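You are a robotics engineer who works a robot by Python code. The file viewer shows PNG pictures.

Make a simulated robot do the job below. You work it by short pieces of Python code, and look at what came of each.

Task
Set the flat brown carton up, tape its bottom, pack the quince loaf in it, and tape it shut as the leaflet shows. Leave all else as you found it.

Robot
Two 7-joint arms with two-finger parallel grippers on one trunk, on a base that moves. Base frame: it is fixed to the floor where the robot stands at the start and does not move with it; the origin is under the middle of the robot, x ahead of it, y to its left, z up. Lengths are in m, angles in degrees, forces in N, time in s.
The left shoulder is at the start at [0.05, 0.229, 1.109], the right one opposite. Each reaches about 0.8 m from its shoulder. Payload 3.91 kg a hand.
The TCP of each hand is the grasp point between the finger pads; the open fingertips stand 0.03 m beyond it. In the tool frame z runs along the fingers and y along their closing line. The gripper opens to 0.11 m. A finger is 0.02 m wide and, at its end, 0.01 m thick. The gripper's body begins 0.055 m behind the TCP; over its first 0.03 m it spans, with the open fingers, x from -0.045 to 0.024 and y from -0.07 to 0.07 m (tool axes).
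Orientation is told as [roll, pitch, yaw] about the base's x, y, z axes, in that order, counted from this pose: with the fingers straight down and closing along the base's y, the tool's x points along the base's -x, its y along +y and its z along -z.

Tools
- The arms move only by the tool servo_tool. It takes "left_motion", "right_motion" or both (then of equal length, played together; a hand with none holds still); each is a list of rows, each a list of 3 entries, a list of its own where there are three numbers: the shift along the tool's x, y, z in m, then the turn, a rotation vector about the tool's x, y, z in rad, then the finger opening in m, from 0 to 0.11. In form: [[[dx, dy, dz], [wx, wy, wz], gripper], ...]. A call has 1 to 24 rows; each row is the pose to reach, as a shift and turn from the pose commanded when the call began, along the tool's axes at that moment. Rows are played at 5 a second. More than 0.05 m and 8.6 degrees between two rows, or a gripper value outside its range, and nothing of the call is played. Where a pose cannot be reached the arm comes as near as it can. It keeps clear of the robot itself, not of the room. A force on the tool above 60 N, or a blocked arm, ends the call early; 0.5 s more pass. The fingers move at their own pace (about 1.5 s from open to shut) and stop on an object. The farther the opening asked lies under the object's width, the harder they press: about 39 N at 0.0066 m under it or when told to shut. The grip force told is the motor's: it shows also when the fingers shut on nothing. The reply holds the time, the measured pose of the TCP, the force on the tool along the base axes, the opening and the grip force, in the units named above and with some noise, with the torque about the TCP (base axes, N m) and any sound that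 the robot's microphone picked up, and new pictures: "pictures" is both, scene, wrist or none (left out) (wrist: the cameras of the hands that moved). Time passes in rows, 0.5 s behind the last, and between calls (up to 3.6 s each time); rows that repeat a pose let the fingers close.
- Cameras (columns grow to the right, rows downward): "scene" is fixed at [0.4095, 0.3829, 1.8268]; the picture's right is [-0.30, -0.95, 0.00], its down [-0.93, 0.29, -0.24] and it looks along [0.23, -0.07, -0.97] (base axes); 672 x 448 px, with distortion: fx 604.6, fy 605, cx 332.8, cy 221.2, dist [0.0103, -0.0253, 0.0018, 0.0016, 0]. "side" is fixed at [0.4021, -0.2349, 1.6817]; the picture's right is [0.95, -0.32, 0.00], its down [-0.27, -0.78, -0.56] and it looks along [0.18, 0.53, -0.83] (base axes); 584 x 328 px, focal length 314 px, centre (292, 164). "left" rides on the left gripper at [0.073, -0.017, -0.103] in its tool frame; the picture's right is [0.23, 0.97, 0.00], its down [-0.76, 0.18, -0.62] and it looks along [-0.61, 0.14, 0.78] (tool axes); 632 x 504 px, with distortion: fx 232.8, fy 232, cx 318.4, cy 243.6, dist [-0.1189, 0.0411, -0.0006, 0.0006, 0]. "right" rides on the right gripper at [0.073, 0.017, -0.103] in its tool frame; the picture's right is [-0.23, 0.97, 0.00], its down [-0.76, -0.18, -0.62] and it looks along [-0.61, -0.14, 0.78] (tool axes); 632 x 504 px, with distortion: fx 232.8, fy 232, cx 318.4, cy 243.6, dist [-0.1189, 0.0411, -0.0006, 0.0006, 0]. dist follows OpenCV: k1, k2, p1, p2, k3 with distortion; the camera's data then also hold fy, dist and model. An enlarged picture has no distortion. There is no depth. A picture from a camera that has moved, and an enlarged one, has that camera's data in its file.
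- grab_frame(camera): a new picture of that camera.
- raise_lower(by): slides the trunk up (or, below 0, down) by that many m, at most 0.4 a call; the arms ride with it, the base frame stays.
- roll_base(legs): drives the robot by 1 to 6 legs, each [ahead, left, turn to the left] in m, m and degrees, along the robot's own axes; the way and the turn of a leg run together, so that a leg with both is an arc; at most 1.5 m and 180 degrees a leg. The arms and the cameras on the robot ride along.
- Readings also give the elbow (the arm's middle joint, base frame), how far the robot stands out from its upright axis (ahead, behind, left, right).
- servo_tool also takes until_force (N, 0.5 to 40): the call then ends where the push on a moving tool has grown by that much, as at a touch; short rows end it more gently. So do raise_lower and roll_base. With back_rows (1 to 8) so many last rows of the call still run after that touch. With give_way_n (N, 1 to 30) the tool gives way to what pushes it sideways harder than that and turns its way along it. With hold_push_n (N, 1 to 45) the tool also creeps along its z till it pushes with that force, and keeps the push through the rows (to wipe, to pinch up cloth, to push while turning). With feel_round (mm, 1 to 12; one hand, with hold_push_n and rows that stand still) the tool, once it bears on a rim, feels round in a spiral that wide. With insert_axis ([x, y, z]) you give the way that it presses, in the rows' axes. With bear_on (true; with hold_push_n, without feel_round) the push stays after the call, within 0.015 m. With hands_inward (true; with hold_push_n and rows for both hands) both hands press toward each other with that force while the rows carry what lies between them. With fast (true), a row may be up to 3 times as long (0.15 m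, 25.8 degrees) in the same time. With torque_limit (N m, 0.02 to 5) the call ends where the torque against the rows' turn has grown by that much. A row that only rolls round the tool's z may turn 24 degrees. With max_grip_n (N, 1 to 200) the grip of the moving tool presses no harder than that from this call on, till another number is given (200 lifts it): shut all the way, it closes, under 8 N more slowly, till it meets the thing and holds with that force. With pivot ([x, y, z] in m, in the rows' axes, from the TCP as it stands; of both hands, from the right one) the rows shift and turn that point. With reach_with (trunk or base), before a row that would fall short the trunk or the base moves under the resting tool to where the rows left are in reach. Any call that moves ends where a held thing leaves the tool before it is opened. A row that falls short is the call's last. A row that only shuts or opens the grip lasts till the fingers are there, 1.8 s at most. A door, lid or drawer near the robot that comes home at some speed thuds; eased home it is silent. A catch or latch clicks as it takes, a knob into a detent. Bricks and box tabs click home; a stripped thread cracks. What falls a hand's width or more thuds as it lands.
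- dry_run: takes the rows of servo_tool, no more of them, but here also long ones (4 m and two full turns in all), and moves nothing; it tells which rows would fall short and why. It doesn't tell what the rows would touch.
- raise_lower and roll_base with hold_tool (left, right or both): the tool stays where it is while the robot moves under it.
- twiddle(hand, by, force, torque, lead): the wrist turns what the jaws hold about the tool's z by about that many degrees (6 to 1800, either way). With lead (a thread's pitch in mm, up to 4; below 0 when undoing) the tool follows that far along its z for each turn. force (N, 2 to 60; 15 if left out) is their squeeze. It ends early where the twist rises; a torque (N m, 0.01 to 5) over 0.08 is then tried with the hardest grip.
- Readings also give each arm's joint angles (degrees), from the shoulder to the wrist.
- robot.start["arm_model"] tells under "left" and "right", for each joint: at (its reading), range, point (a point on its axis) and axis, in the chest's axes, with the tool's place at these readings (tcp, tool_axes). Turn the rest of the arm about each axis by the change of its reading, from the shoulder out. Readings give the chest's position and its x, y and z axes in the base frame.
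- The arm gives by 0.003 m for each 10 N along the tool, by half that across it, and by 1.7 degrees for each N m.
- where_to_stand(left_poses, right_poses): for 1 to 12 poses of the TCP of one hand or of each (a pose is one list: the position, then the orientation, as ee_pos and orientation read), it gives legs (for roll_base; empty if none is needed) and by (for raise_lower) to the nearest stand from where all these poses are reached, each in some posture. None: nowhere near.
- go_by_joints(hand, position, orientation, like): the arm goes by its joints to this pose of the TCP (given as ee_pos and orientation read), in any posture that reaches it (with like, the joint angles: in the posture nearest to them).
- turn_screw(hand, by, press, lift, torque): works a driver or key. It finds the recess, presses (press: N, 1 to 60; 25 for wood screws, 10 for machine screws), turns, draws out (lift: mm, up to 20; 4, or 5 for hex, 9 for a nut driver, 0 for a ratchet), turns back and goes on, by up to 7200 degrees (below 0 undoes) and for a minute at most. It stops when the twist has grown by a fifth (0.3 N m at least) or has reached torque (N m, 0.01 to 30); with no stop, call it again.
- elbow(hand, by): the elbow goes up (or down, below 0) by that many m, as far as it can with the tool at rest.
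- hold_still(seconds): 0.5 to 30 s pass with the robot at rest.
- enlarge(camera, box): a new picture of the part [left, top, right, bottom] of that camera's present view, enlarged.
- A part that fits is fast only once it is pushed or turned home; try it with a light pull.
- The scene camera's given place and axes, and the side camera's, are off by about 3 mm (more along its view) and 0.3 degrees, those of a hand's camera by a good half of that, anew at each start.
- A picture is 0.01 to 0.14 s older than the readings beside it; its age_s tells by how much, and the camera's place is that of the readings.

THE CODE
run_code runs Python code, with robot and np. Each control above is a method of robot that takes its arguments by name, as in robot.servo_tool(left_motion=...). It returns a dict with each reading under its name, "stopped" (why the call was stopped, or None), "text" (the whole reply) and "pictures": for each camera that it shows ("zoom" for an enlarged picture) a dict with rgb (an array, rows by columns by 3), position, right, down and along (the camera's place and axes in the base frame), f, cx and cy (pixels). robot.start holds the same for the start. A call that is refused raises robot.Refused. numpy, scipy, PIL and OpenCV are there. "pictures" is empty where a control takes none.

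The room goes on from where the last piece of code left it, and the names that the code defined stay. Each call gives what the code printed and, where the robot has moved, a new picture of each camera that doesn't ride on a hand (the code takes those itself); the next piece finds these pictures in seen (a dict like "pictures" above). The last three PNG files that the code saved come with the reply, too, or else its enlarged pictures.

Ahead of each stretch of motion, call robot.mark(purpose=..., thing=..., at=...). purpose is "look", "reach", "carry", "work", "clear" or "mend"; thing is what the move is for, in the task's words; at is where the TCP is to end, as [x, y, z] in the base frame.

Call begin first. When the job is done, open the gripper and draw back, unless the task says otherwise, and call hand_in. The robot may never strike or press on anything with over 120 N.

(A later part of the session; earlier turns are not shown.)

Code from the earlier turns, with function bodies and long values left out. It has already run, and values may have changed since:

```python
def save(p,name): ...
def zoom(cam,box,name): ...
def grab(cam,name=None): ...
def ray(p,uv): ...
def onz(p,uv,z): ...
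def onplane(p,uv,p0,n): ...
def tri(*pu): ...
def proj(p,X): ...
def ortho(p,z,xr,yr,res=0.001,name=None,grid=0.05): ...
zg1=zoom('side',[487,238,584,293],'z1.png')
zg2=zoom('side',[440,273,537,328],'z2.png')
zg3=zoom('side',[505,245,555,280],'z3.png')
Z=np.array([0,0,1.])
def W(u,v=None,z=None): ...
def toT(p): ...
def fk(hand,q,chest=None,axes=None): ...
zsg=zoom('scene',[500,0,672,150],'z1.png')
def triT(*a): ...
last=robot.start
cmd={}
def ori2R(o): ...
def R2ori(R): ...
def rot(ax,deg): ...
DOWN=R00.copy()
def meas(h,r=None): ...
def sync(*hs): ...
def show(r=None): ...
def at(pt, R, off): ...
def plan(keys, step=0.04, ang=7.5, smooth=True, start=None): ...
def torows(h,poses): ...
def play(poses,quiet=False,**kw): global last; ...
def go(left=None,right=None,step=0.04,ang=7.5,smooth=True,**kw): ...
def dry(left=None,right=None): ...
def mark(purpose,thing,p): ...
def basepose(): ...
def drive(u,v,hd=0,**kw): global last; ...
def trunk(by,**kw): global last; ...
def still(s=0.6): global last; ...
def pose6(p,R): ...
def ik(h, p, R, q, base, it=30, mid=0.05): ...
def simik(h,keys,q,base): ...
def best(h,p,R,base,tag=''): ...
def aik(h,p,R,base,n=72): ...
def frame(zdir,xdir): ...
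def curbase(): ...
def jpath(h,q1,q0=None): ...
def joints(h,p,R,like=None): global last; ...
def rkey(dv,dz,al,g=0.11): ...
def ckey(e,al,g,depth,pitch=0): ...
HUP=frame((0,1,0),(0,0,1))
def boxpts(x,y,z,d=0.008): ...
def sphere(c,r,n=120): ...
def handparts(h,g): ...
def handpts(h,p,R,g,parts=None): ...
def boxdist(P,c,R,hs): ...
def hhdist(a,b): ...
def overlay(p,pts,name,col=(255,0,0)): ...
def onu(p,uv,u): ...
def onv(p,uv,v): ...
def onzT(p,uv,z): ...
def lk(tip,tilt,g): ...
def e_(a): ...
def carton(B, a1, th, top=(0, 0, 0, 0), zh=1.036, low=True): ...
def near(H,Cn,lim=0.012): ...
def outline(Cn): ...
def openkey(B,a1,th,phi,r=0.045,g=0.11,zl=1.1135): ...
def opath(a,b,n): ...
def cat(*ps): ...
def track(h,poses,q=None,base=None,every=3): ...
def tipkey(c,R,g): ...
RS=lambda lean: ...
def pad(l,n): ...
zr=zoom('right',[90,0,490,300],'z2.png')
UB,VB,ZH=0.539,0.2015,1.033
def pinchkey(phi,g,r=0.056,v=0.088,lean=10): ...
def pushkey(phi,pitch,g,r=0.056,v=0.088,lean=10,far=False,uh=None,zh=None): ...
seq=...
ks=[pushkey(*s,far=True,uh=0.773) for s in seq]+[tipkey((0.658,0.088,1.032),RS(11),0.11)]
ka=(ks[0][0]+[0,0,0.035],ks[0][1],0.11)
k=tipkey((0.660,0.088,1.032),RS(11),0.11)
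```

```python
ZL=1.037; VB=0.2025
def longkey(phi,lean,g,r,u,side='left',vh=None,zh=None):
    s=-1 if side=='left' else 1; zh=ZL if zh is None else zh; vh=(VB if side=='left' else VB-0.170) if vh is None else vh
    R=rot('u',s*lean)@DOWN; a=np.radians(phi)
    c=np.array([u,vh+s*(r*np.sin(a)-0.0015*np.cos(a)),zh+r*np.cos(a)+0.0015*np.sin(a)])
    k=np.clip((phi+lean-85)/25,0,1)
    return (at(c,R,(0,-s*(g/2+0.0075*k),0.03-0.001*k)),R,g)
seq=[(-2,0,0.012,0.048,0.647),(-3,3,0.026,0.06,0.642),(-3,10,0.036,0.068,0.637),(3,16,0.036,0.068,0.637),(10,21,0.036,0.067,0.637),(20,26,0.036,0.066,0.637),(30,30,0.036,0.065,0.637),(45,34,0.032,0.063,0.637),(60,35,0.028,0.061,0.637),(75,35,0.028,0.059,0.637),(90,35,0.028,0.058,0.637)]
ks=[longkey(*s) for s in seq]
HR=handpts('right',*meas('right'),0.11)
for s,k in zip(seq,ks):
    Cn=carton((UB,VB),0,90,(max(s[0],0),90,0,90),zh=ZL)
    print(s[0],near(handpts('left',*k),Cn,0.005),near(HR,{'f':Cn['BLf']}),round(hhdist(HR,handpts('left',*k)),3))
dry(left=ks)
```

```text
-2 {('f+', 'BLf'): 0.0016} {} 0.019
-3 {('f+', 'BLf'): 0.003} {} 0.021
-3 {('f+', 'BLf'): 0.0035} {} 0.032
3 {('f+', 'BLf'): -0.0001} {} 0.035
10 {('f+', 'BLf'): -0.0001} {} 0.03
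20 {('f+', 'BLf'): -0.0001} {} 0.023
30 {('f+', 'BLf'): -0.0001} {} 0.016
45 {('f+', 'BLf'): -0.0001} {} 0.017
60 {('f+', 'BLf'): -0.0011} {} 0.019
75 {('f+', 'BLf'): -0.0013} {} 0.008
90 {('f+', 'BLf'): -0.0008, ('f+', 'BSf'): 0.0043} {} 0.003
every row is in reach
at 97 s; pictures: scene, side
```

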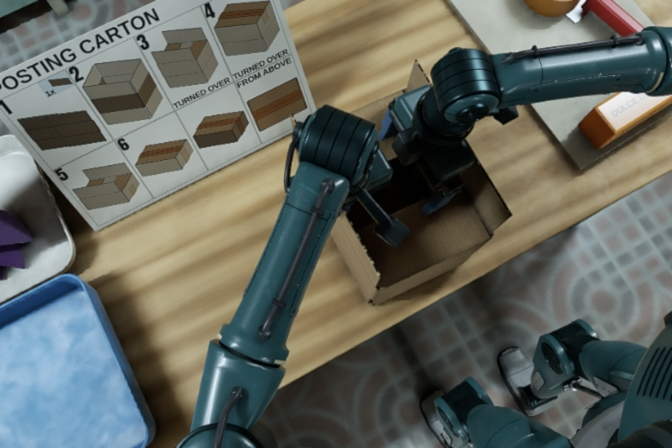

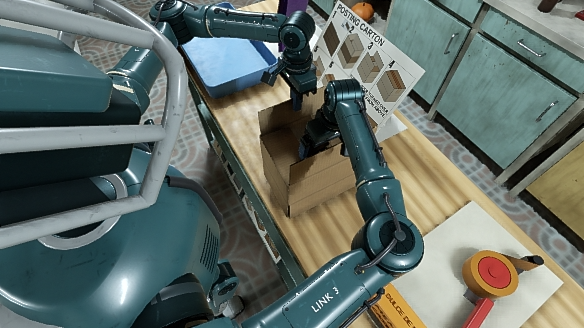

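```python
seq=[(-2,0,0.012,0.048,0.647),(-2,0,0.022,0.048,0.647),(-3,3,0.03,0.06,0.642),(-3,10,0.036,0.068,0.637),(3,17,0.036,0.068,0.637),(10,24,0.036,0.067,0.637),(20,31,0.036,0.066,0.637),(30,37,0.036,0.065,0.637),(45,42,0.032,0.063,0.637),(60,45,0.028,0.061,0.637),(75,45,0.028,0.058,0.637),(89,45,0.028,0.056,0.637)]
ks=[longkey(*s) for s in seq]
print([round(hhdist(HR,handpts('left',*k)),3) for k in ks])
sync('left'); mark('work','flat brown carton',ks[-1][0])
go(left=ks[:4],step=0.02,quiet=True)
go(left=ks[4:],step=0.008,until_force=18)
L=grab('left','l.png'); za=zoom('side',[250,75,390,225],'z1.png')
```

```text
[np.float64(0.019), np.float64(0.014), np.float64(0.019), np.float64(0.032), np.float64(0.036), np.float64(0.033), np.float64(0.027), np.float64(0.022), np.float64(0.02), np.float64(0.023), np.float64(0.03), np.float64(0.027)]
  dev left [-0.0001  0.0006  0.0037] 0.5
t 102.2 stopped: None
  left p [0.6369 0.1524 1.0789] ori [-45.5  -0.1   0.2] F [-1.9 -1.4  5.5] M [-0.03  0.07  0.02] w 0.0275 g 0.0 q [70.6, 63.9, -74.5, 103.2, 119.9, -63.7, 29.1] elb [0.39 0.46 1.22]
  right p [0.6598 0.0825 1.0619] ori [  0.7 -11.1  90. ] F [ 1.  -0.8  4.2] M [-0.06 -0.31 -0.04] w 0.11 g 0.0 q [84.9, -3.5, -84.9, 68.3, 87.6, -82.9, -18.9] elb [ 0.55 -0.23  1.24]
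   left joints allow a turn about the tool's z of : [200.0, -150.0]
at 102 s; pictures: scene, side, l.png, z1.png
```

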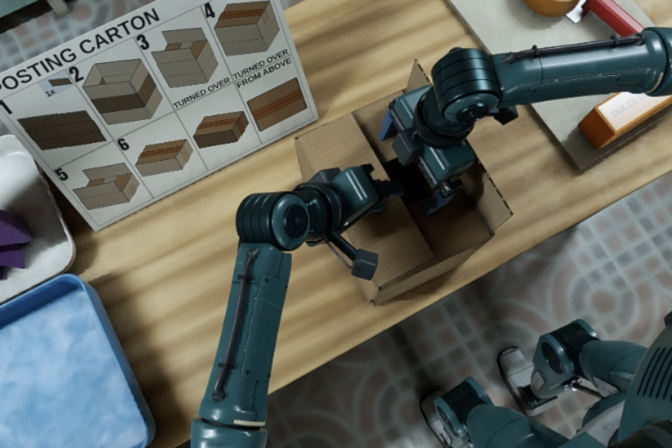

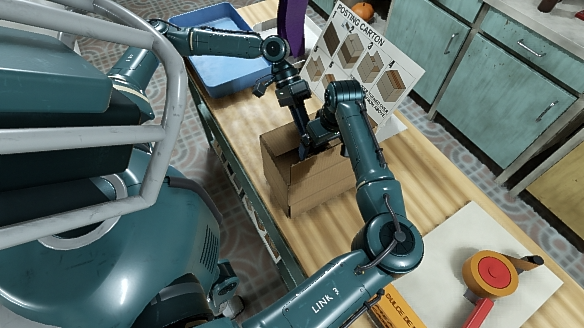

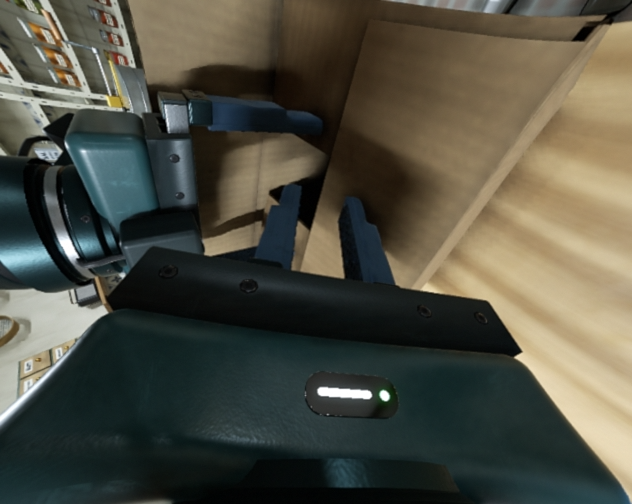

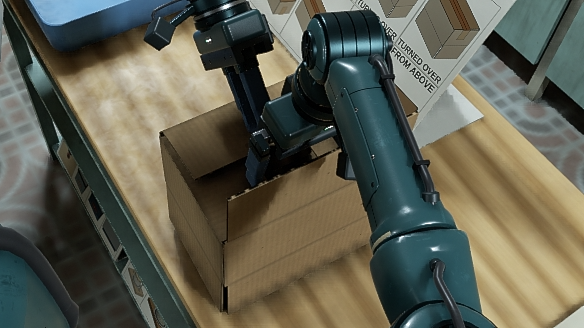

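```python
def rlong(phi,lean,g,r,u,vh,zh):
    R=RS(lean); a=np.radians(phi); f=np.array([0,np.sin(a),np.cos(a)]); n=np.array([0,-np.cos(a),np.sin(a)])
    h=np.array([u,vh,zh]); p=at(h+r*f,R,(-0.01,0,0.03))
    d=min((p+R@[x,0,0.03]-h)@n for x in(-0.01,0.01))
    return (p+(0.0015-d)*n,R,g)
VT=0.0315
kf=[rlong(a,l,0.06,r,0.657,VT,ZL) for a,l,r in((-14,25,0.068),(0,27,0.068),(15,30,0.067),(30,30,0.066),(45,30,0.065),(60,30,0.064),(75,30,0.064),(91,30,0.063))]
kw_=[tipkey((0.66,0.078,1.08),RS(13),0.10),tipkey((0.658,0.06,1.138),RS(18),0.075),tipkey((0.657,0.008,1.135),RS(24),0.06),kf[0]]
pl,Rl=cmd['left']; kl=longkey(93,45,0.018,0.056,0.637)
P_=plan({'right':kw_,'left':[kl]*4},step=0.022)
Cn=carton((UB,VB),0,90,(90,90,-4,90),zh=ZL); HL=handpts('left',*kl)
print([(near(handpts('right',*k),{'f':Cn['TLf']},0.006),round(hhdist(HL,handpts('right',*k)),3)) for k in P_['right']])
print([round(hhdist(HL,handpts('right',*k)),3) for k in kf])
mark('reach','flat brown carton',kf[0][0])
go(left=[kl],step=0.004,quiet=True)
play(P_,quiet=True)
mark('work','flat brown carton',kf[-1][0])
go(right=kf[1:],step=0.008,until_force=18)
L=grab('left','l.png'); R_=grab('right','r.png'); za=zoom('side',[250,75,390,225],'z1.png')
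```

```text
[({}, np.float64(0.031)), ({}, np.float64(0.035)), ({}, np.float64(0.043)), ({}, np.float64(0.055)), ({}, np.float64(0.073)), ({}, np.float64(0.079)), ({}, np.float64(0.096)), ({}, np.float64(0.118)), ({}, np.float64(0.128)), ({}, np.float64(0.125)), ({}, np.float64(0.115))]
[np.float64(0.115), np.float64(0.101), np.float64(0.085), np.float64(0.067), np.float64(0.05), np.float64(0.036), np.float64(0.029), np.float64(0.029)]
  dev left [ 0.0001 -0.001   0.0049] 0.7
  dev right [ 0.0019  0.0011 -0.0006] 1.3
  dev left [ 0.0003 -0.0016  0.0051] 0.5
  dev right [ 0.002  -0.0015  0.0013] 0.8
t 110.5 stopped: None
  left p [0.6369 0.156  1.0727] ori [-45.2   0.    0.2] F [-0.9  4.2  7.7] M [ 0.04  0.06 -0.02] w 0.017 g 0.0 q [69.7, 64.1, -74.4, 102.7, 119.7, -63.5, 28.0] elb [0.39 0.46 1.21]
  right p [0.659  0.0696 1.07  ] ori [  0.8 -29.9  89.9] F [ 2.2 -4.1  5.4] M [-0.04 -0.22 -0.14] w 0.0606 g 0.8 q [77.6, 9.0, -78.2, 82.0, 87.2, -69.9, -20.5] elb [ 0.54 -0.3   1.2 ]
   right joints allow a turn about the tool's z of : [190.0, -150.0]
at 110 s; pictures: scene, side, l.png, r.png, z1.png
```

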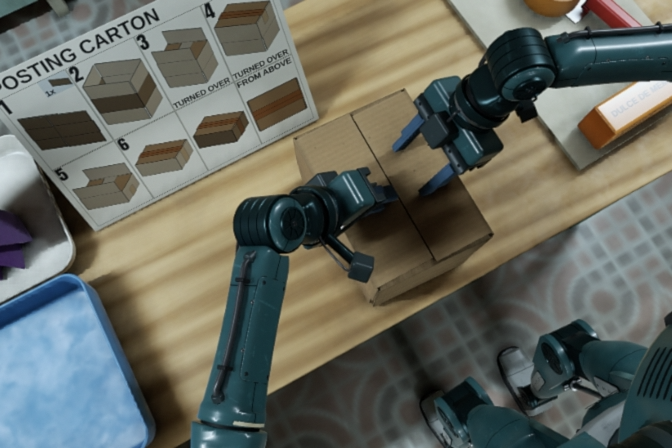

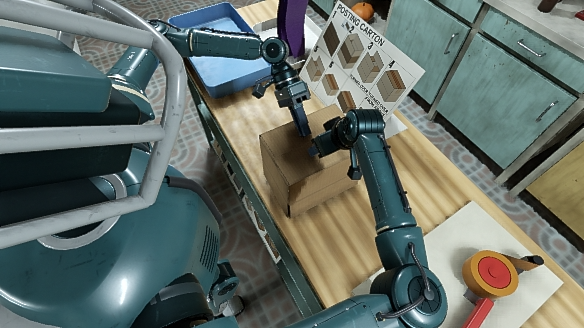

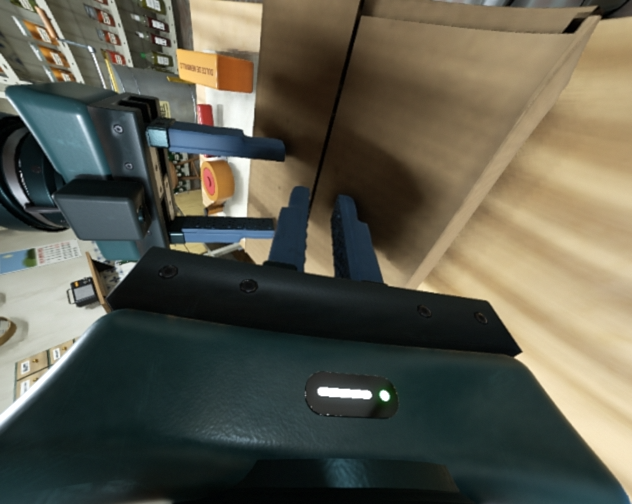

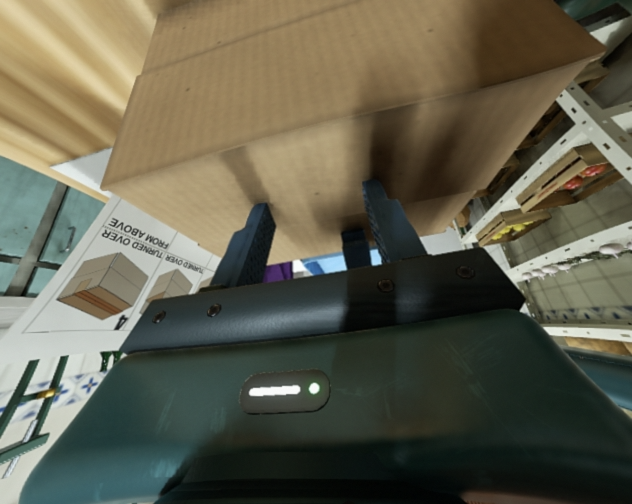

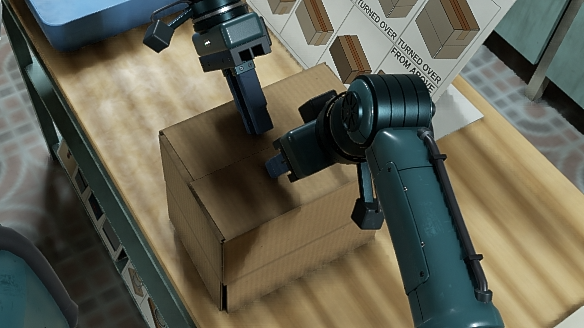

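```python
zb=zoom('scene',[270,70,530,320],'z1.png'); zl=zoom('left',[330,0,632,100],'z2.png'); za=zoom('side',[250,95,350,195],'z3.png')
```

```text
at 110 s; pictures: z1.png, z2.png, z3.png
```

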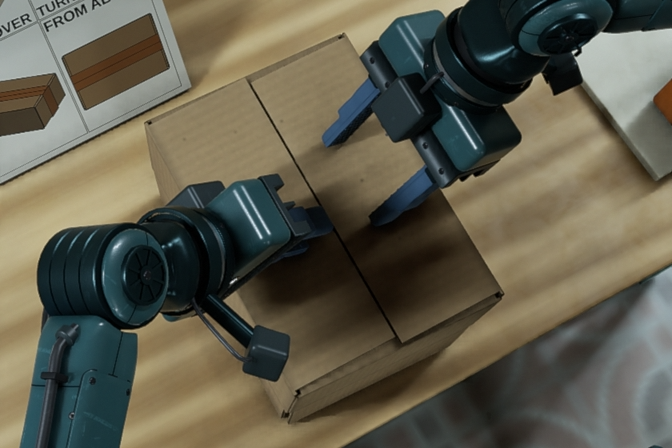

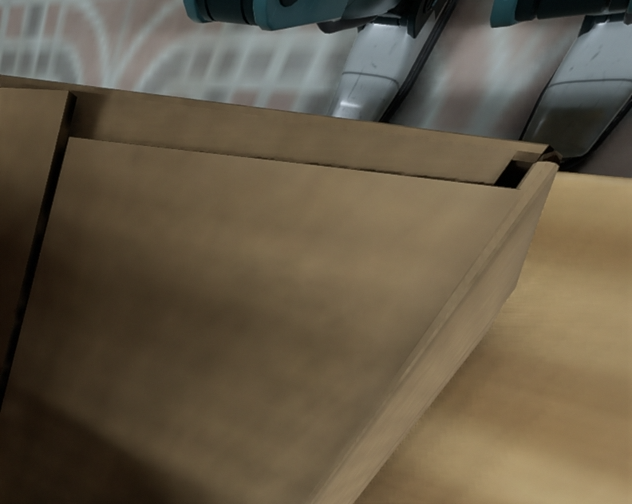

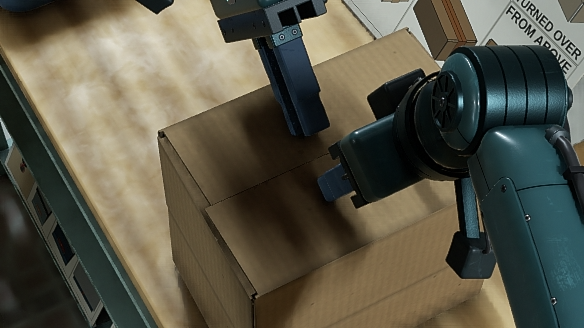

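```python
print('TL near seam',triT((zb,(401,343)),(zl,(69,91)),(za,(204,209))))
print('BL near seam',triT((zb,(395,337)),(zl,(69,137))))
print('NL',triT((zb,(296,396)),(zl,(552,163)),(za,(159,131))))
print('NR',triT((zb,(503,294)),(za,(256,299)),(R_,(603,52))))
print('FL',triT((zb,(145,124)),(za,(408,28))),'FR',triT((zb,(344,33)),(R_,(101,188))))
print('far seam',onzT(zb,(249,80),1.039),onzT(zb,(246,76),1.035))
for h in('left','right'):
    p,R=meas(h); g=last[h+'_width']
    print(h,[ (p+R@[x,y,0.03]).round(4) for x in(-.01,.01) for y in (g/2+.0075,-g/2-.0075)])
```

```text
TL near seam (array([0.5317, 0.1155, 1.0378]), [0.0007, 0.0005, 0.0007])
BL near seam (array([0.5378, 0.1173, 1.0364]), [0.0003, 0.0003])
NL (array([0.5352, 0.2037, 1.035 ]), [0.0014, 0.0008, 0.0014])
NR (array([0.5293, 0.0294, 1.0336]), [0.0015, 0.0012, 0.0017])
FL (array([0.7767, 0.2033, 1.0336]), [0.0015, 0.0015]) FR (array([0.7687, 0.029 , 1.0351]), [0.0001, 0.0001])
far seam [0.7674 0.1158 1.039 ] [0.773  0.1153 1.035 ]
left [array([0.647 , 0.146 , 1.0402]), array([0.647 , 0.1235, 1.0629]), array([0.627 , 0.1459, 1.0402]), array([0.627 , 0.1234, 1.0629])]
right [array([0.6208, 0.093 , 1.0494]), array([0.6964, 0.0934, 1.0485]), array([0.6208, 0.0757, 1.0395]), array([0.6964, 0.0761, 1.0386])]
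at 110 s; pictures: none, as the robot has not moved
```

```python
def holdkey(c,yaw,roll,pitch,g):
    R=rot('z',yaw)@rot('u',-roll)@rot('v',-pitch)@DOWN
    return (at(c,R,(0.01,g/2+0.005+0.0025*roll/45,0.03)),R,g)
kl=[holdkey((0.627,0.146,1.035),-22,33,12,0.035),holdkey((0.627,0.146,1.034),-42,17,24,0.06),holdkey((0.627,0.146,1.033),-50,6,30,0.07),holdkey((0.627,0.146,1.032),-50,0,30,0.07)]
pr,Rr=cmd['right']
kr=[(pr+[d,-0.001,0],Rr,0.06) for d in (0.003,0.006,0.009,0.009)]
print([round(hhdist(handpts('left',*a),handpts('right',*b)),3) for a,b in zip(kl,kr)])
dry(left=kl,right=kr)
mark('work','flat brown carton',kl[-1][0])
go(left=kl,right=kr,step=0.005,ang=4)
zb=zoom('scene',[270,70,530,320],'z1.png'); L=grab('left','l.png'); za=zoom('side',[250,95,350,195],'z3.png')
```

```text
[np.float64(0.016), np.float64(0.018), np.float64(0.037), np.float64(0.036)]
every row is in reach
  dev left [ 0.0011 -0.0014  0.0074] 0.7
  dev right [-0.0002  0.0009  0.0001] 1.4
t 114.5 stopped: None
  left p [0.5934 0.1237 1.0704] ori [  0.3 -30.6 -49.9] F [ 1.7  1.  11.2] M [-0.12  0.    0.06] w 0.0704 g 0.0 q [75.0, 65.5, -79.7, 130.9, 74.4, -62.0, 17.0] elb [0.38 0.46 1.23]
  right p [0.6658 0.071  1.0688] ori [  1.4 -30.   89.9] F [-2.3 -0.8  2.4] M [ 0.01 -0.06 -0.02] w 0.0603 g 0.1 q [77.5, 8.1, -77.7, 79.2, 88.2, -70.4, -22.8] elb [ 0.55 -0.29  1.2 ]
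   left joints allow a turn about the tool's z of : [190.0, -160.0]
   right joints allow a turn about the tool's z of : [190.0, -150.0]
at 115 s; pictures: scene, side, z1.png, l.png, z3.png
```

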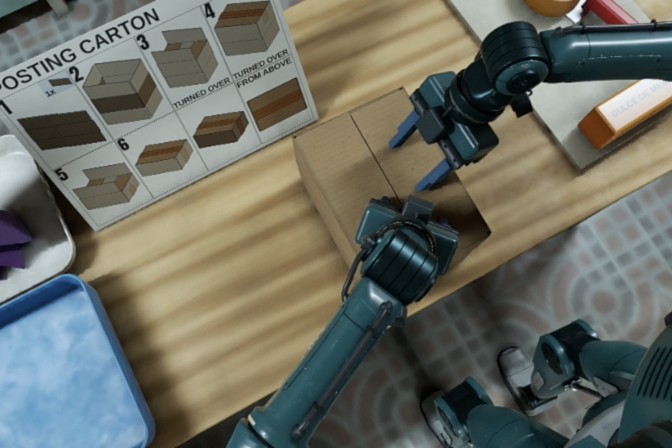

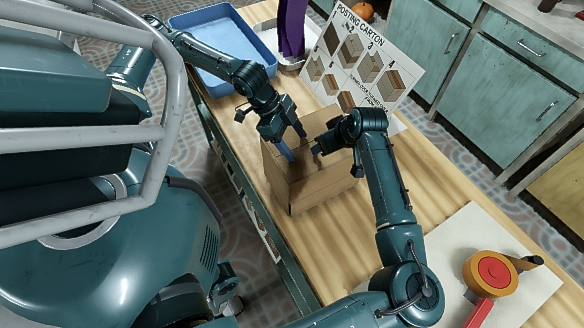

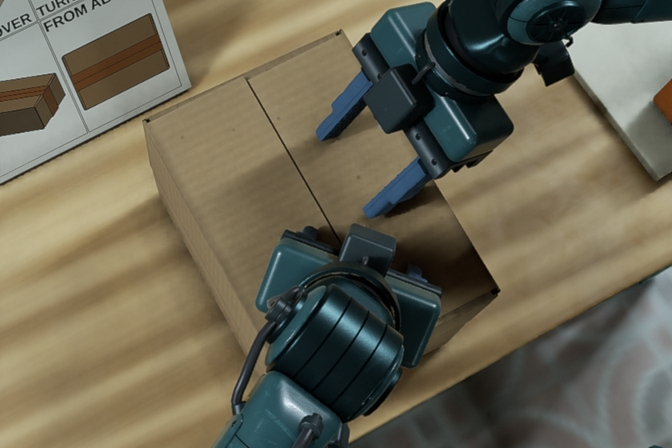

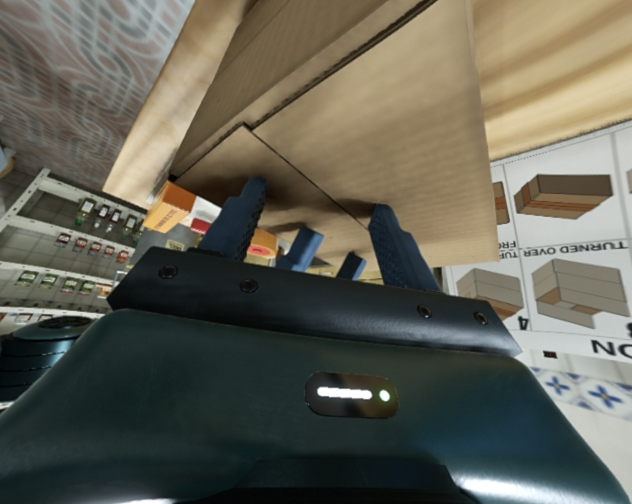

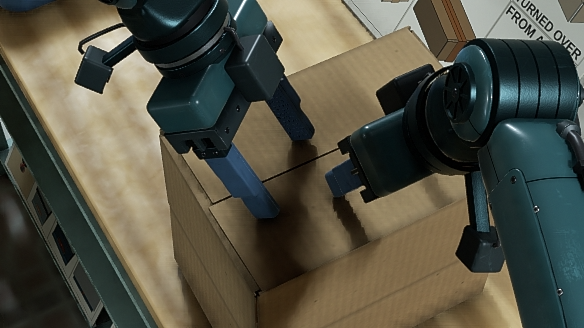

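```python
RG=rot('z',14)@DOWN
pr,Rr=cmd['right']
kr=[(pr+[0,-0.03,0.04],RS(25),0.06),((0.70,-0.17,1.11),rot('z',55)@rot('v',-25)@DOWN,0.06),((0.75,-0.37,1.05),rot('z',14)@rot('v',-25)@DOWN,0.07)]
dry(right=kr+[((0.755,-0.42,0.97),RG,0.06),((0.755,-0.42,0.90),RG,0.06)])
mark('reach','tape gun',(0.755,-0.42,0.90))
go(right=kr)
G1=grab('right','r.png'); g1=zoom('right',[170,60,450,290],'z1.png'); L=grab('left','l.png')
```

```text
every row is in reach
  dev right [ 0.0036  0.001  -0.0011] 1.3
t 117.9 stopped: None
  left p [0.5934 0.1234 1.0702] ori [ -0.1 -30.7 -49.9] F [ 1.  -0.7 11.2] M [-0.03 -0.13  0.06] w 0.0704 g 0.0 q [74.9, 65.5, -79.6, 130.8, 74.7, -61.8, 16.9] elb [0.38 0.46 1.23]
  right p [ 0.7536 -0.369   1.0489] ori [  0.5 -23.8  13.9] F [ 0.3 -0.2  0.5] M [-0.01 -0.02 -0.01] w 0.0701 g 0.0 q [74.6, 58.8, -75.7, 90.8, 75.4, -68.3, 18.0] elb [ 0.41 -0.52  1.22]
   right joints allow a turn about the tool's z of : [150.0, -190.0]
at 118 s; pictures: scene, side, r.png, z1.png, l.png
```

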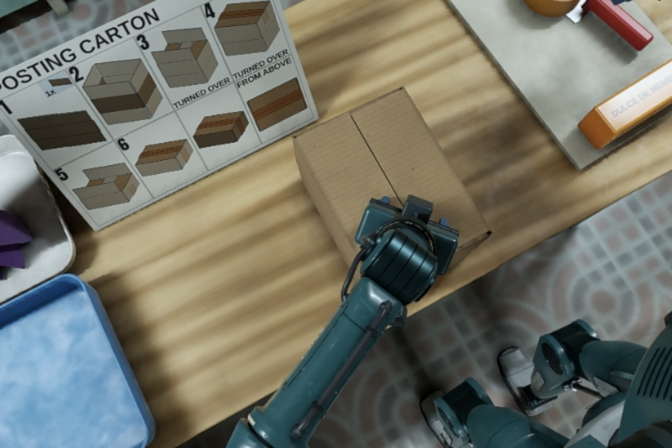

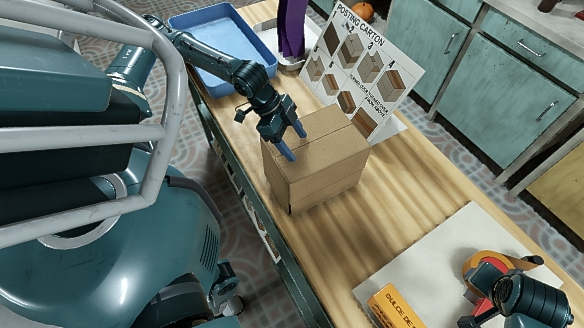

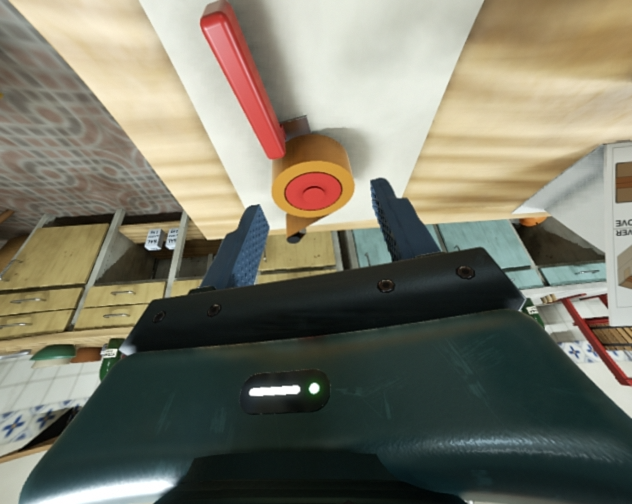

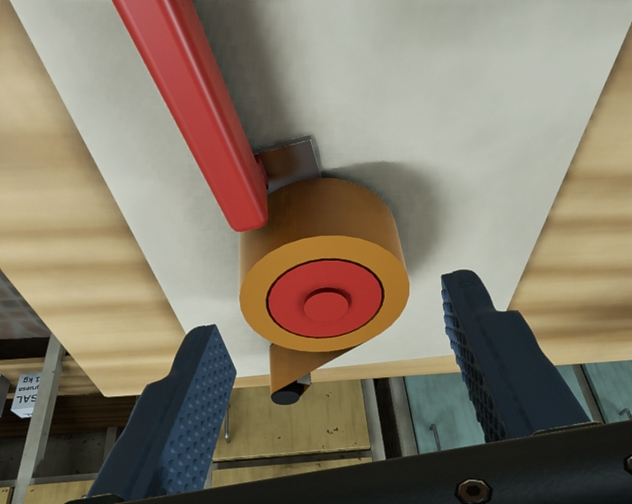

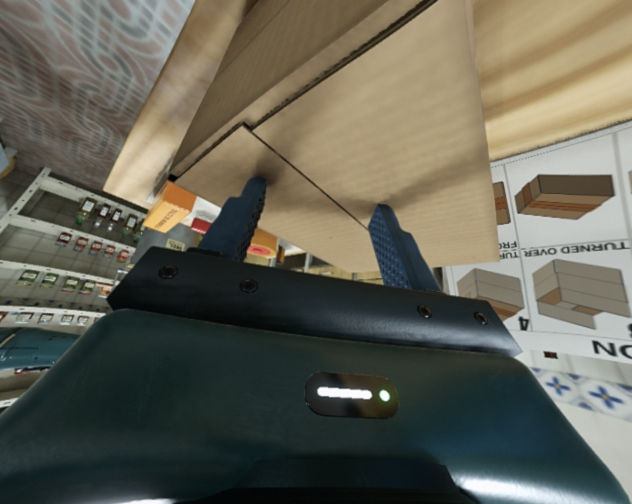

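```python
g2=zoom('right',[160,0,380,175],'z1.png'); g3=zoom('right',[250,185,350,265],'z2.png'); g4=zoom('scene',[555,0,667,75],'z3.png')
print('hub',triT((g1,(328,306)),(zg1,(55,202))))
print('roller',triT((g1,(286,397)),(zg3,(373,143))))
print('blade',triT((g1,(310,382)),(zg3,(255,101))))
print('plate',triT((g1,(313,136)),(zg2,(143,131)),(zsg,(369,71))))
```

```text
hub (array([ 0.8772, -0.3573,  0.9172]), [0.0018, 0.0018])
roller (array([ 0.9956, -0.3901,  0.9135]), [0.0014, 0.0014])
blade (array([ 0.9825, -0.3686,  0.9081]), [0.001, 0.001])
plate (array([ 0.8005, -0.362 ,  0.863 ]), [0.0016, 0.0023, 0.0008])
at 118 s; pictures: z1.png, z2.png, z3.png
```

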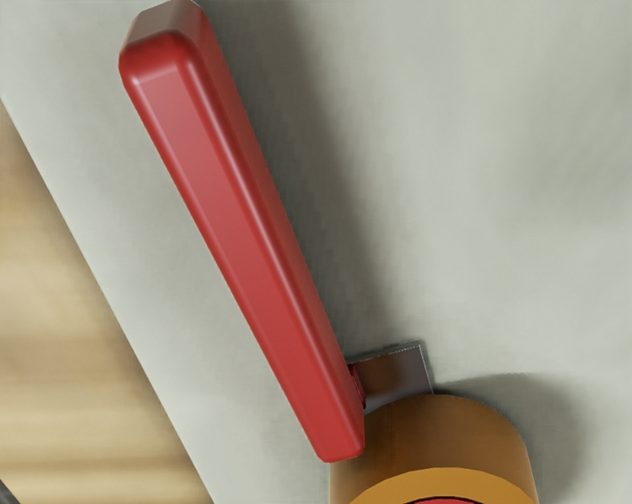

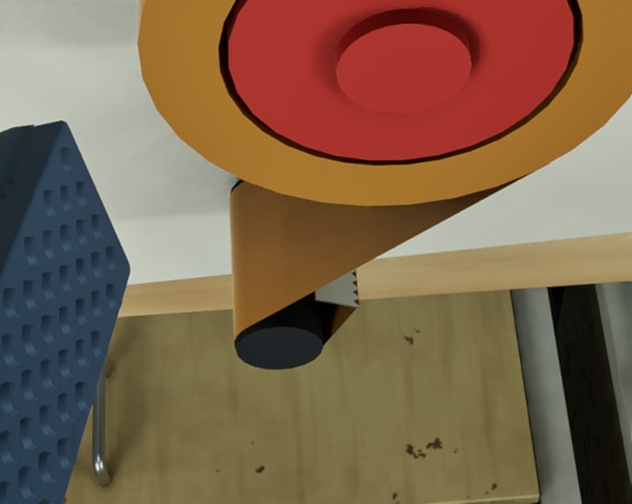

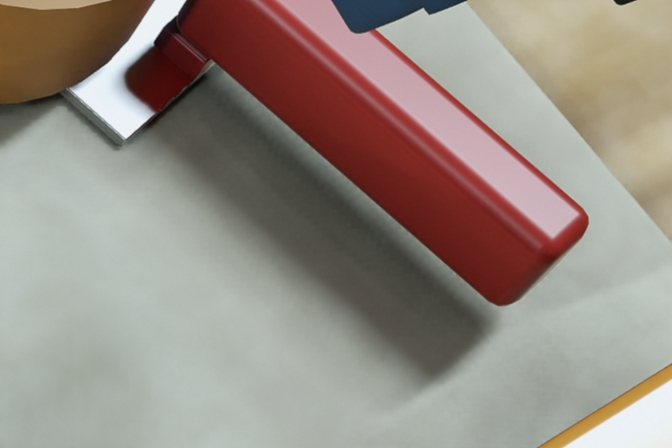

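```python
a,e=triT((g2,(178,72)),(g4,(556,240))); print(a,e); b,e=triT((g2,(137,82)),(g4,(586,213))); print(b,e)
c,e=triT((g2,(339,457)),(zg2,(302,165))); print(c,e)
print('low corner',triT((g2,(197,3)),(g4,(503,303))))
for z in (0.905,):
    n=onzT(g2,(157,77),z); f=onzT(g2,(339,457),z); d=f-n; print(n,f,np.degrees(np.arctan2(d[1],d[0])))
    n=onzT(g4,(556,240),z); f=onzT(g4,(278,0),z); d=f-n; print(n,f,np.degrees(np.arctan2(d[1],d[0])))
print('hub',triT((g3,(404,67)),(zg1,(55,202))),'roller',triT((g3,(279,347)),(zg3,(373,143))),'blade',triT((g3,(358,307)),(zg3,(255,101))),'blade root',triT((g3,(315,299)),(zg3,(277,149))))
print(onzT(g3,(236,347),0.913),onzT(g3,(322,345),0.913))
print('tape low edge at roller',triT((g3,(231,192)),(zg3,(268,243))))
```

```text
[ 0.702  -0.4235  0.9066] [0.0014, 0.0014]
[ 0.7036 -0.433   0.9101] [0.0008, 0.0008]
[ 0.8269 -0.4001  0.9   ] [0.0, 0.0]
low corner (array([ 0.6985, -0.4204,  0.8776]), [0.0003, 0.0003])
[ 0.705  -0.4294  0.905 ] [ 0.8226 -0.3996  0.905 ] 14.201419567483514
[ 0.701  -0.4243  0.905 ] [ 0.8028 -0.3981  0.905 ] 14.44708677170364
hub (array([ 0.8782, -0.3579,  0.9164]), [0.0012, 0.0012]) roller (array([ 0.9948, -0.3904,  0.9147]), [0.0011, 0.0011]) blade (array([ 0.9781, -0.3681,  0.9136]), [0.001, 0.001]) blade root (array([ 0.9724, -0.3795,  0.9135]), [0.001, 0.001])
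[ 0.9957 -0.4013  0.913 ] [ 0.9979 -0.3774  0.913 ]
tape low edge at roller (array([ 0.9858, -0.4005,  0.8675]), [0.0003, 0.0003])
at 118 s; pictures: none, as the robot has not moved
```

```python
sync('right')
hh=e_(14.3); bb=e_(104.3); RG=rot('z',14.3)@DOWN
rollerT=np.array([0.996,-0.390,0.89])
pg=rollerT-0.188*hh+0.0335*bb+Z*0.011; print(pg)
mark('reach','tape gun',pg)
go(right=[(pg+[-0.008,0.002,0.06],RG,0.05),(pg,RG,0.045)],step=[0.03,0.015])
R_=grab('right','r0.png')
go(right=[(pg,RG,0.0),(pg,RG,0.0)])
GP=meas('right'); F0=toT(last['right_ft_force'])
R_=grab('right','r.png')
```

```text
[ 0.8056 -0.404   0.901 ]
t 120.3 stopped: None
  left p [0.5934 0.1235 1.0702] ori [ -0.1 -30.7 -49.9] F [ 1.3 -0.1 11. ] M [-0.01 -0.11  0.07] w 0.0705 g 0.1 q [74.9, 65.5, -79.6, 130.8, 74.7, -61.9, 16.8] elb [0.38 0.46 1.22]
  right p [ 0.8044 -0.4041  0.9008] ori [-0.4  0.1 14.8] F [-1.1 -0.1  0.2] M [-0.02  0.02  0.01] w 0.0445 g 0.1 q [70.5, 25.3, -78.9, 26.3, 79.3, -75.5, -14.2] elb [ 0.51 -0.38  1.17]
   right joints allow a turn about the tool's z of : [180.0, -150.0]
t 121.3 stopped: None
  left p [0.5934 0.1235 1.0702] ori [ -0.1 -30.7 -49.9] F [ 1.1  0.1 10.7] M [-0.02 -0.14  0.05] w 0.0705 g 0.1 q [74.9, 65.5, -79.6, 130.8, 74.7, -61.8, 16.8] elb [0.38 0.46 1.22]
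  right p [ 0.8046 -0.4043  0.9011] ori [-0.2  0.1 14.8] F [ 1.2 -0.3  1.2] M [ 0.14  0.05 -0.01] w 0.0219 g 39.2 q [70.6, 25.2, -78.7, 25.9, 79.4, -75.5, -14.5] elb [ 0.52 -0.38  1.17]
   left_mean force : [0.79, -0.45, 10.86]
   right_mean force : [0.52, 0.35, 0.46]
   right joints allow a turn about the tool's z of : [180.0, -150.0]
at 121 s; pictures: scene, side, r0.png, r.png
```

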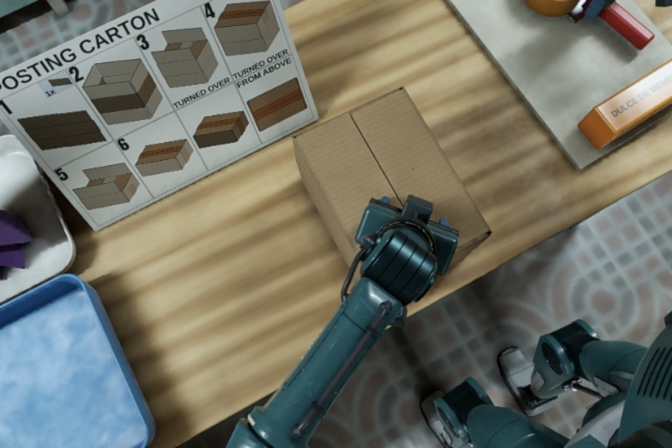

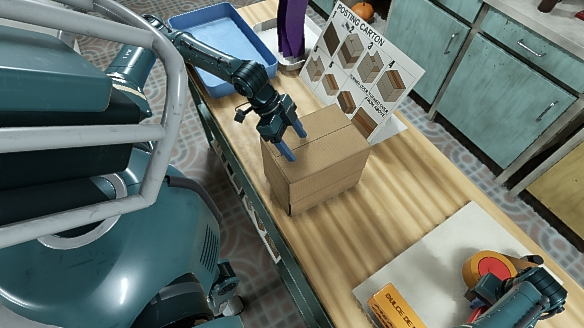

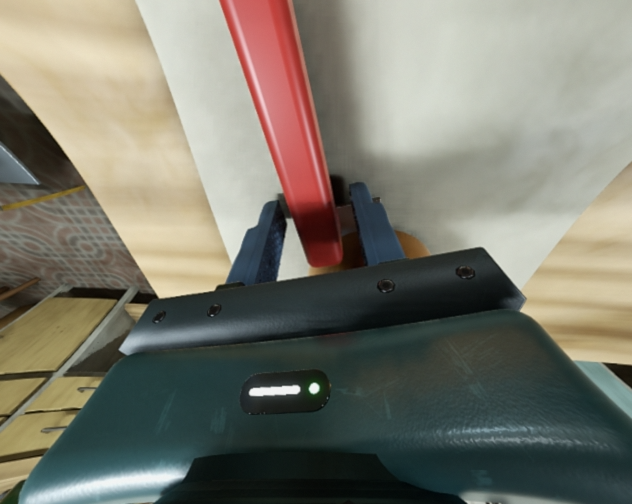

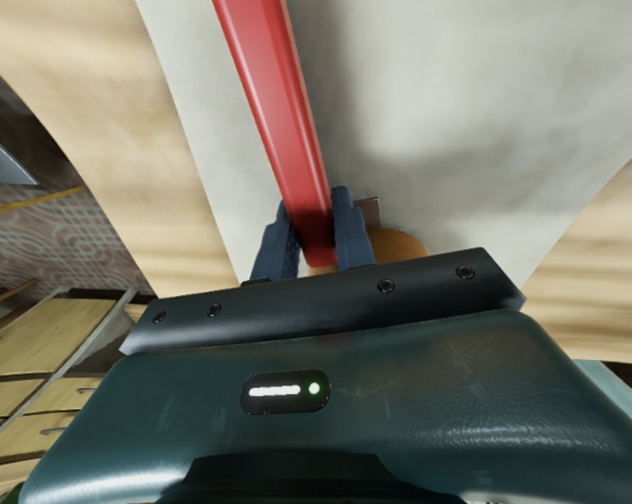

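```python
Gref=R_
ROL=np.array([-0.188,-0.0335,0.011])
def gunkey(rho,psi,yaw=0):
    R=rot('z',yaw)@rot('v',-psi)@HUP; return (at(rho,R,ROL),R,0.0)
kr=[(pg+[-0.01,0,0.05],RG,0),((0.76,-0.33,1.08),rot('z',8)@rot('u',35)@DOWN@rot('z',30),0),((0.775,-0.2,1.16),rot('u',70)@DOWN@rot('z',70),0),gunkey((0.77,-0.06,1.0),0)]
track('right',plan({'right':kr})['right']); dry(right=kr)
print('knee',triT((seen['scene'],(566,325)),(zr if False else G1,(0,0))) if False else '', onzT(seen['scene'],(560,322),0.45),onzT(seen['scene'],(560,322),0.3),onzT(seen['scene'],(505,347),0.03))
```

```text
0 [ 0.801 -0.404  0.927] [ 72.  30. -78.  36.  78. -79.  -9.] m 34 jump 10 elb [ 0.51 -0.41  1.18]
3 [ 0.783 -0.395  0.994] [ 76.  36. -74.  44.  87. -89.   2.] m 26 jump 5 elb [ 0.5  -0.44  1.2 ]
6 [ 0.765 -0.358  1.05 ] [ 76.  40. -67.  51.  98. -96.  21.] m 19 jump 7 elb [ 0.48 -0.46  1.21]
9 [ 0.76  -0.317  1.093] [ 77.  42. -67.  53. 113. -94.  40.] m 21 jump 6 elb [ 0.48 -0.46  1.22]
12 [ 0.764 -0.275  1.125] [ 77.  40. -66.  52. 126. -92.  57.] m 23 jump 6 elb [ 0.49 -0.46  1.21]
15 [ 0.772 -0.221  1.152] [ 74.  39. -63.  58. 135. -82.  77.] m 29 jump 6 elb [ 0.49 -0.45  1.2 ]
18 [ 0.786 -0.143  1.175] [ 72.  32. -63.  58. 145. -72.  90.] m 19 jump 4 elb [ 0.5  -0.42  1.19]
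20 [ 0.803 -0.071  1.188] [ 71.  21. -61.  51. 151. -66.  95.] m 13 jump 6 elb [ 0.52 -0.37  1.17]
every row is in reach
knee  [ 0.3267 -0.198   0.45  ] [ 0.3109 -0.2525  0.3   ] [ 0.2969 -0.1704  0.03  ]
at 121 s; pictures: scene, side
```

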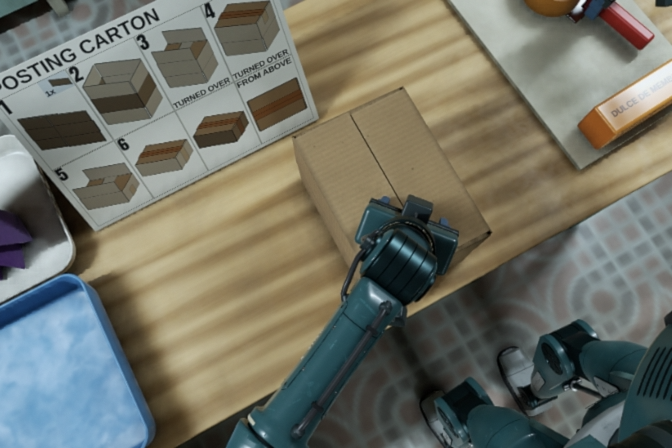

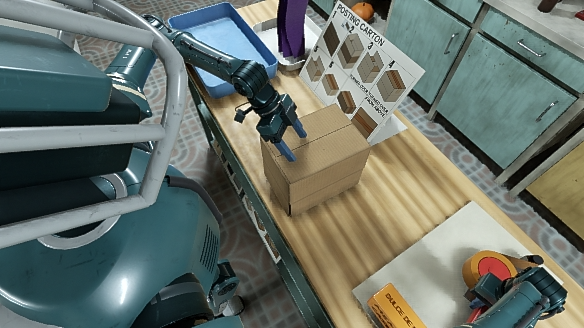

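```python
def tapekeys(uf,un,v,zt,tail=0.055):
    r=0.012
    k=[gunkey((uf+r+0.015,v,zt-tail),-8),gunkey((uf+r,v,zt-tail),-8),gunkey((uf+r,v,zt-0.003),-5),gunkey((uf,v,zt+r),5),gunkey((uf-0.09,v,zt+r),25)]
    k2=[gunkey((un+0.05,v,zt+r),40),gunkey((un,v,zt+r),50),gunkey((un-r,v,zt),70),gunkey((un-r,v,zt-0.075),75),gunkey((un-r,v,zt-0.075),35)]
    return k,k2
ka,kb=tapekeys(0.775,0.533,0.1165,1.037)
def ptrack(h,keys,k0,q,base,every=3): return track(h,plan({h:keys},start={h:k0})[h],q,base,every)
q=ptrack('right',ka,ka[0],[71,21,-61,51,151,-66,95],(0.26,0.03,0,1.26))
q=ptrack('right',[ka[-1]],ka[-1],q,(0.17,0.0,0,1.26))
q=ptrack('right',kb,ka[-1],q,(0.07,0.0,0,1.26),2)
for b in((0.26,0.03,0,1.26),(0.07,0,0,1.26)):
    best('left',*meas('left'),b); k=holdkey((0.68,0.19,1.037),-90,0,45,0.07); best('left',k[0],k[1],b)
```

```text
0 [0.861 0.106 1.164] [ 70.  10. -64.  49. 149. -56. 101.] m 15 jump 11 elb [ 0.6  -0.24  1.16]
3 [0.837 0.106 1.218] [ 72.  16. -63.  63. 145. -50. 108.] m 19 jump 3 elb [ 0.6  -0.27  1.17]
6 [0.761 0.106 1.239] [ 68.  25. -62.  88. 137. -38. 107.] m 27 jump 9 elb [ 0.58 -0.31  1.16]
9 [0.636 0.106 1.234] [ 68.  36. -70. 118. 120. -18. 114.] m 26 jump 11 elb [ 0.55 -0.37  1.17]
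0 [0.636 0.106 1.234] [ 67.  23. -64.  95. 129. -31.  99.] m 35 jump 23 elb [ 0.49 -0.34  1.15]
0 [0.6   0.106 1.231] [ 68.  16. -60.  77. 134. -41.  86.] m 30 jump 18 elb [ 0.4  -0.3   1.16]
2 [0.526 0.106 1.221] [ 65.  24. -65.  98. 127. -30.  88.] m 37 jump 10 elb [ 0.39 -0.34  1.14]
4 [0.446 0.106 1.207] [ 64.  30. -72. 115. 112. -17.  96.] m 29 jump 9 elb [ 0.37 -0.37  1.14]
6 [0.386 0.106 1.179] [ 60.  32. -76. 126.  77. -12. 113.] m 18 jump 18 elb [ 0.36 -0.38  1.13]
8 [0.356 0.106 1.133] [ 53.  33. -82. 128.  59.  -8. 109.] m 16 jump 6 elb [ 0.34 -0.38  1.1 ]
10 [0.349 0.106 1.061] [ 53.  33. -95. 121.  56.   5. 102.] m 23 jump 7 elb [ 0.34 -0.38  1.1 ]
12 [0.351 0.106 1.044] [ 55.  33. -99. 118.  58.   9. 104.] m 26 jump 5 elb [ 0.34 -0.38  1.1 ]
14 [0.374 0.106 1.055] [  62.   32. -102.  116.   59.   12.  122.] m 28 jump 10 elb [ 0.36 -0.38  1.13]
16 [0.415 0.106 1.097] [  73.   31. -104.  114.   56.   14.  149.] m 23 jump 14 elb [ 0.38 -0.37  1.18]
17 [0.441 0.106 1.135] [  83.   30. -106.  112.   58.   17.  163.] m 9 jump 14 elb [ 0.39 -0.37  1.22]
 left [0.593 0.124 1.07 ] [  88.   54.  -95.  143. -117.   64. -135.] m 1.0 n 27 elb [0.51 0.5  1.25]
 left [0.593 0.124 1.07 ] [ 72.  53. -79. 143.  62. -72.  40.] m 1.0 n 27 elb [0.5 0.5 1.2]
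 left [0.64  0.204 1.065] [ 73.  71. -83. 119. -63.  54. 125.] m 25.0 n 30 elb [0.42 0.55 1.23]
 left [0.64  0.204 1.065] [ 42.  65. -45. 119. 107. -67. -50.] m 25.0 n 26 elb [0.42 0.54 1.16]
 left [0.593 0.124 1.07 ] [  90.   46.  -95.  102.  -95.   55. -172.] m 0.0 n 12 elb [0.35 0.44 1.26]
 left [0.593 0.124 1.07 ] [ 74.  45. -74. 102.  77. -66.   6.] m 42.0 n 31 elb [0.35 0.43 1.2 ]
 left [0.64  0.204 1.065] [ 80.  44. -84.  65. -52.  72. 103.] m 43.0 n 38 elb [0.35 0.43 1.22]
 left [0.64  0.204 1.065] [ 67.  40. -58.  65. 110. -82. -72.] m 33.0 n 35 elb [0.35 0.42 1.17]
at 121 s; pictures: none, as the robot has not moved
```

```python
kr[-1]=gunkey((0.775,-0.09,0.99),0)
mark('carry','tape gun',gunkey((0.80,0.1165,0.982),-4)[0])
go(right=kr,step=[0.015,0.03,0.03,0.03],ang=6)
Fg=toT(last['right_ft_force'])
drive(0.235,0.07,0,hold_tool='left'); show()
R_=grab('right','r.png'); za=zoom('side',[320,70,470,190],'z1.png'); zb=zoom('scene',[290,0,530,160],'z2.png')
```

```text
dev right [-0.0049  0.0004 -0.0024] 0.6
t 127.9 stopped: None
  left p [0.5934 0.1235 1.0702] ori [ -0.1 -30.7 -49.9] F [ 0.9  0.3 11.8] M [-0.03 -0.09  0.06] w 0.0705 g 0.1 q [75.0, 65.5, -79.6, 130.8, 74.7, -61.9, 16.9] elb [0.38 0.46 1.22]
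  right p [ 0.8036 -0.1006  1.1756] ori [  0.2  89.6 -89.4] F [ 0.6  0.3 -3.9] M [-0.04  0.09  0.  ] w 0.0219 g 38.8 q [66.6, 21.9, -52.1, 50.1, 142.6, -71.6, 96.6] elb [ 0.51 -0.37  1.16]
   right joints allow a turn about the tool's z of : [80.0, -270.0]
base [0.2146 0.0237 0.2   ]
t 131.9 stopped: stopped in leg 1: the robot was blocked (the scanner: something stands in the base's way); the commanded pose is now the measured one
  left p [0.5928 0.1236 1.0739] ori [ -0.3 -31.5 -49.8] F [-0.8  0.2  4.4] M [-0.01 -0.03  0.13] w 0.0703 g 1.4 q [74.8, 54.4, -79.4, 135.1, 66.3, -67.6, 32.5] elb [0.45 0.49 1.21]
  right p [ 0.827  -0.0378  1.174 ] ori [  7.5  89.5 -82.2] F [ 0.  -0.4 -4.1] M [-0.06  0.09 -0.01] w 0.0219 g 39.0 q [66.6, 22.0, -52.1, 50.2, 142.5, -71.6, 96.5] elb [ 0.54 -0.31  1.15]
   stops so far : 1
   stopped in leg 1 : the robot was blocked (the scanner: something stands in the base's way); the commanded pose is now the measured one
at 132 s; pictures: scene, side, r.png, z1.png, z2.png
```

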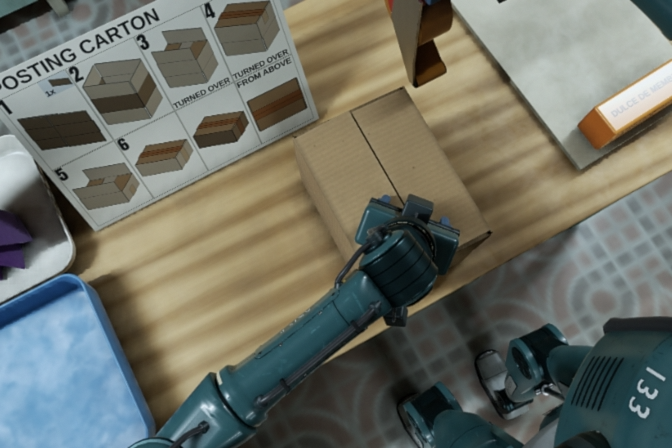

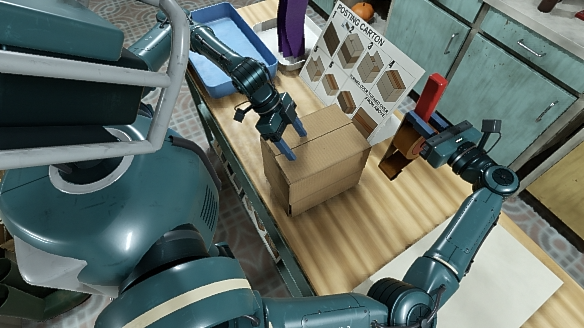

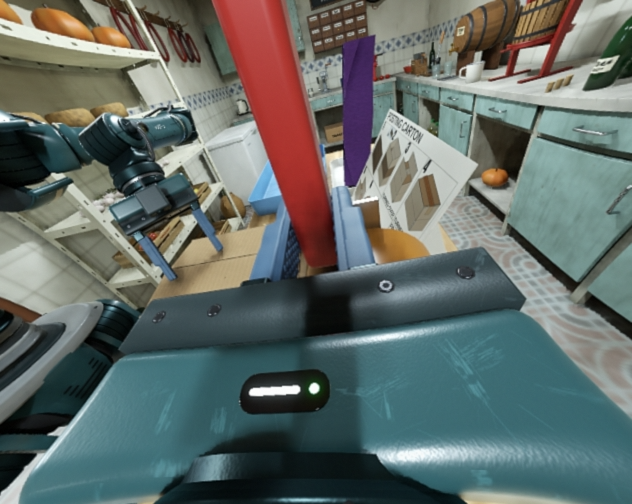

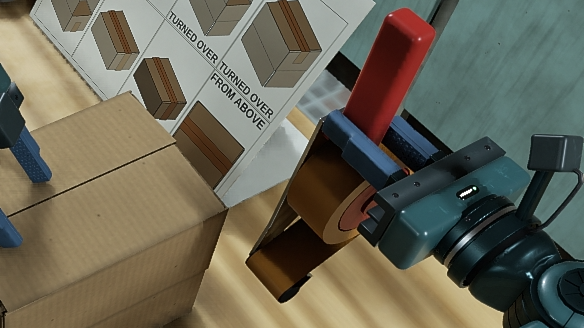

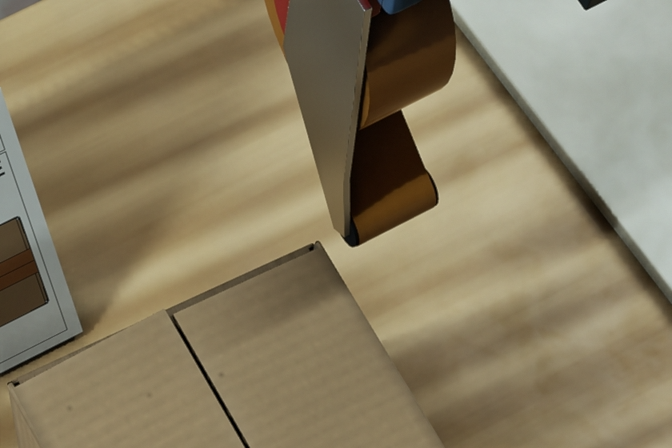

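```python
def circ(c,r,z,n=25):
    a=np.linspace(0,2*np.pi,n); return np.stack([c[0]+r*np.cos(a),c[1]+r*np.sin(a),np.full(n,z)],1)
def gunlines(p,R):
    Ls=[circ(ROL,0.012,ROL[2]+s*0.024) for s in(-1,1)]+[circ(ROL+[0.1064,0.060,0],0.054,ROL[2]-0.024)]+[np.array([ROL+[0.012,0.025,s*0.024] for s in(-1,1)])]
    return [l@R.T+p for l in Ls]
za=zoom('side',[365,130,425,190],'z1.png'); zb=zoom('scene',[385,20,475,100],'z2.png')
overlay(za,gunlines(*meas('right')),'z1.png',(0,255,0)); overlay(zb,gunlines(*meas('right')),'z2.png',(0,255,0))
print(meas('right'))
```

```text
(array([ 0.827 , -0.0378,  1.174 ]), array([[-0.0012,  1.    , -0.0052],
       [ 0.0086,  0.0052,  0.9999],
       [ 1.    ,  0.0011, -0.0087]]))
at 132 s; pictures: z1.png, z2.png
```

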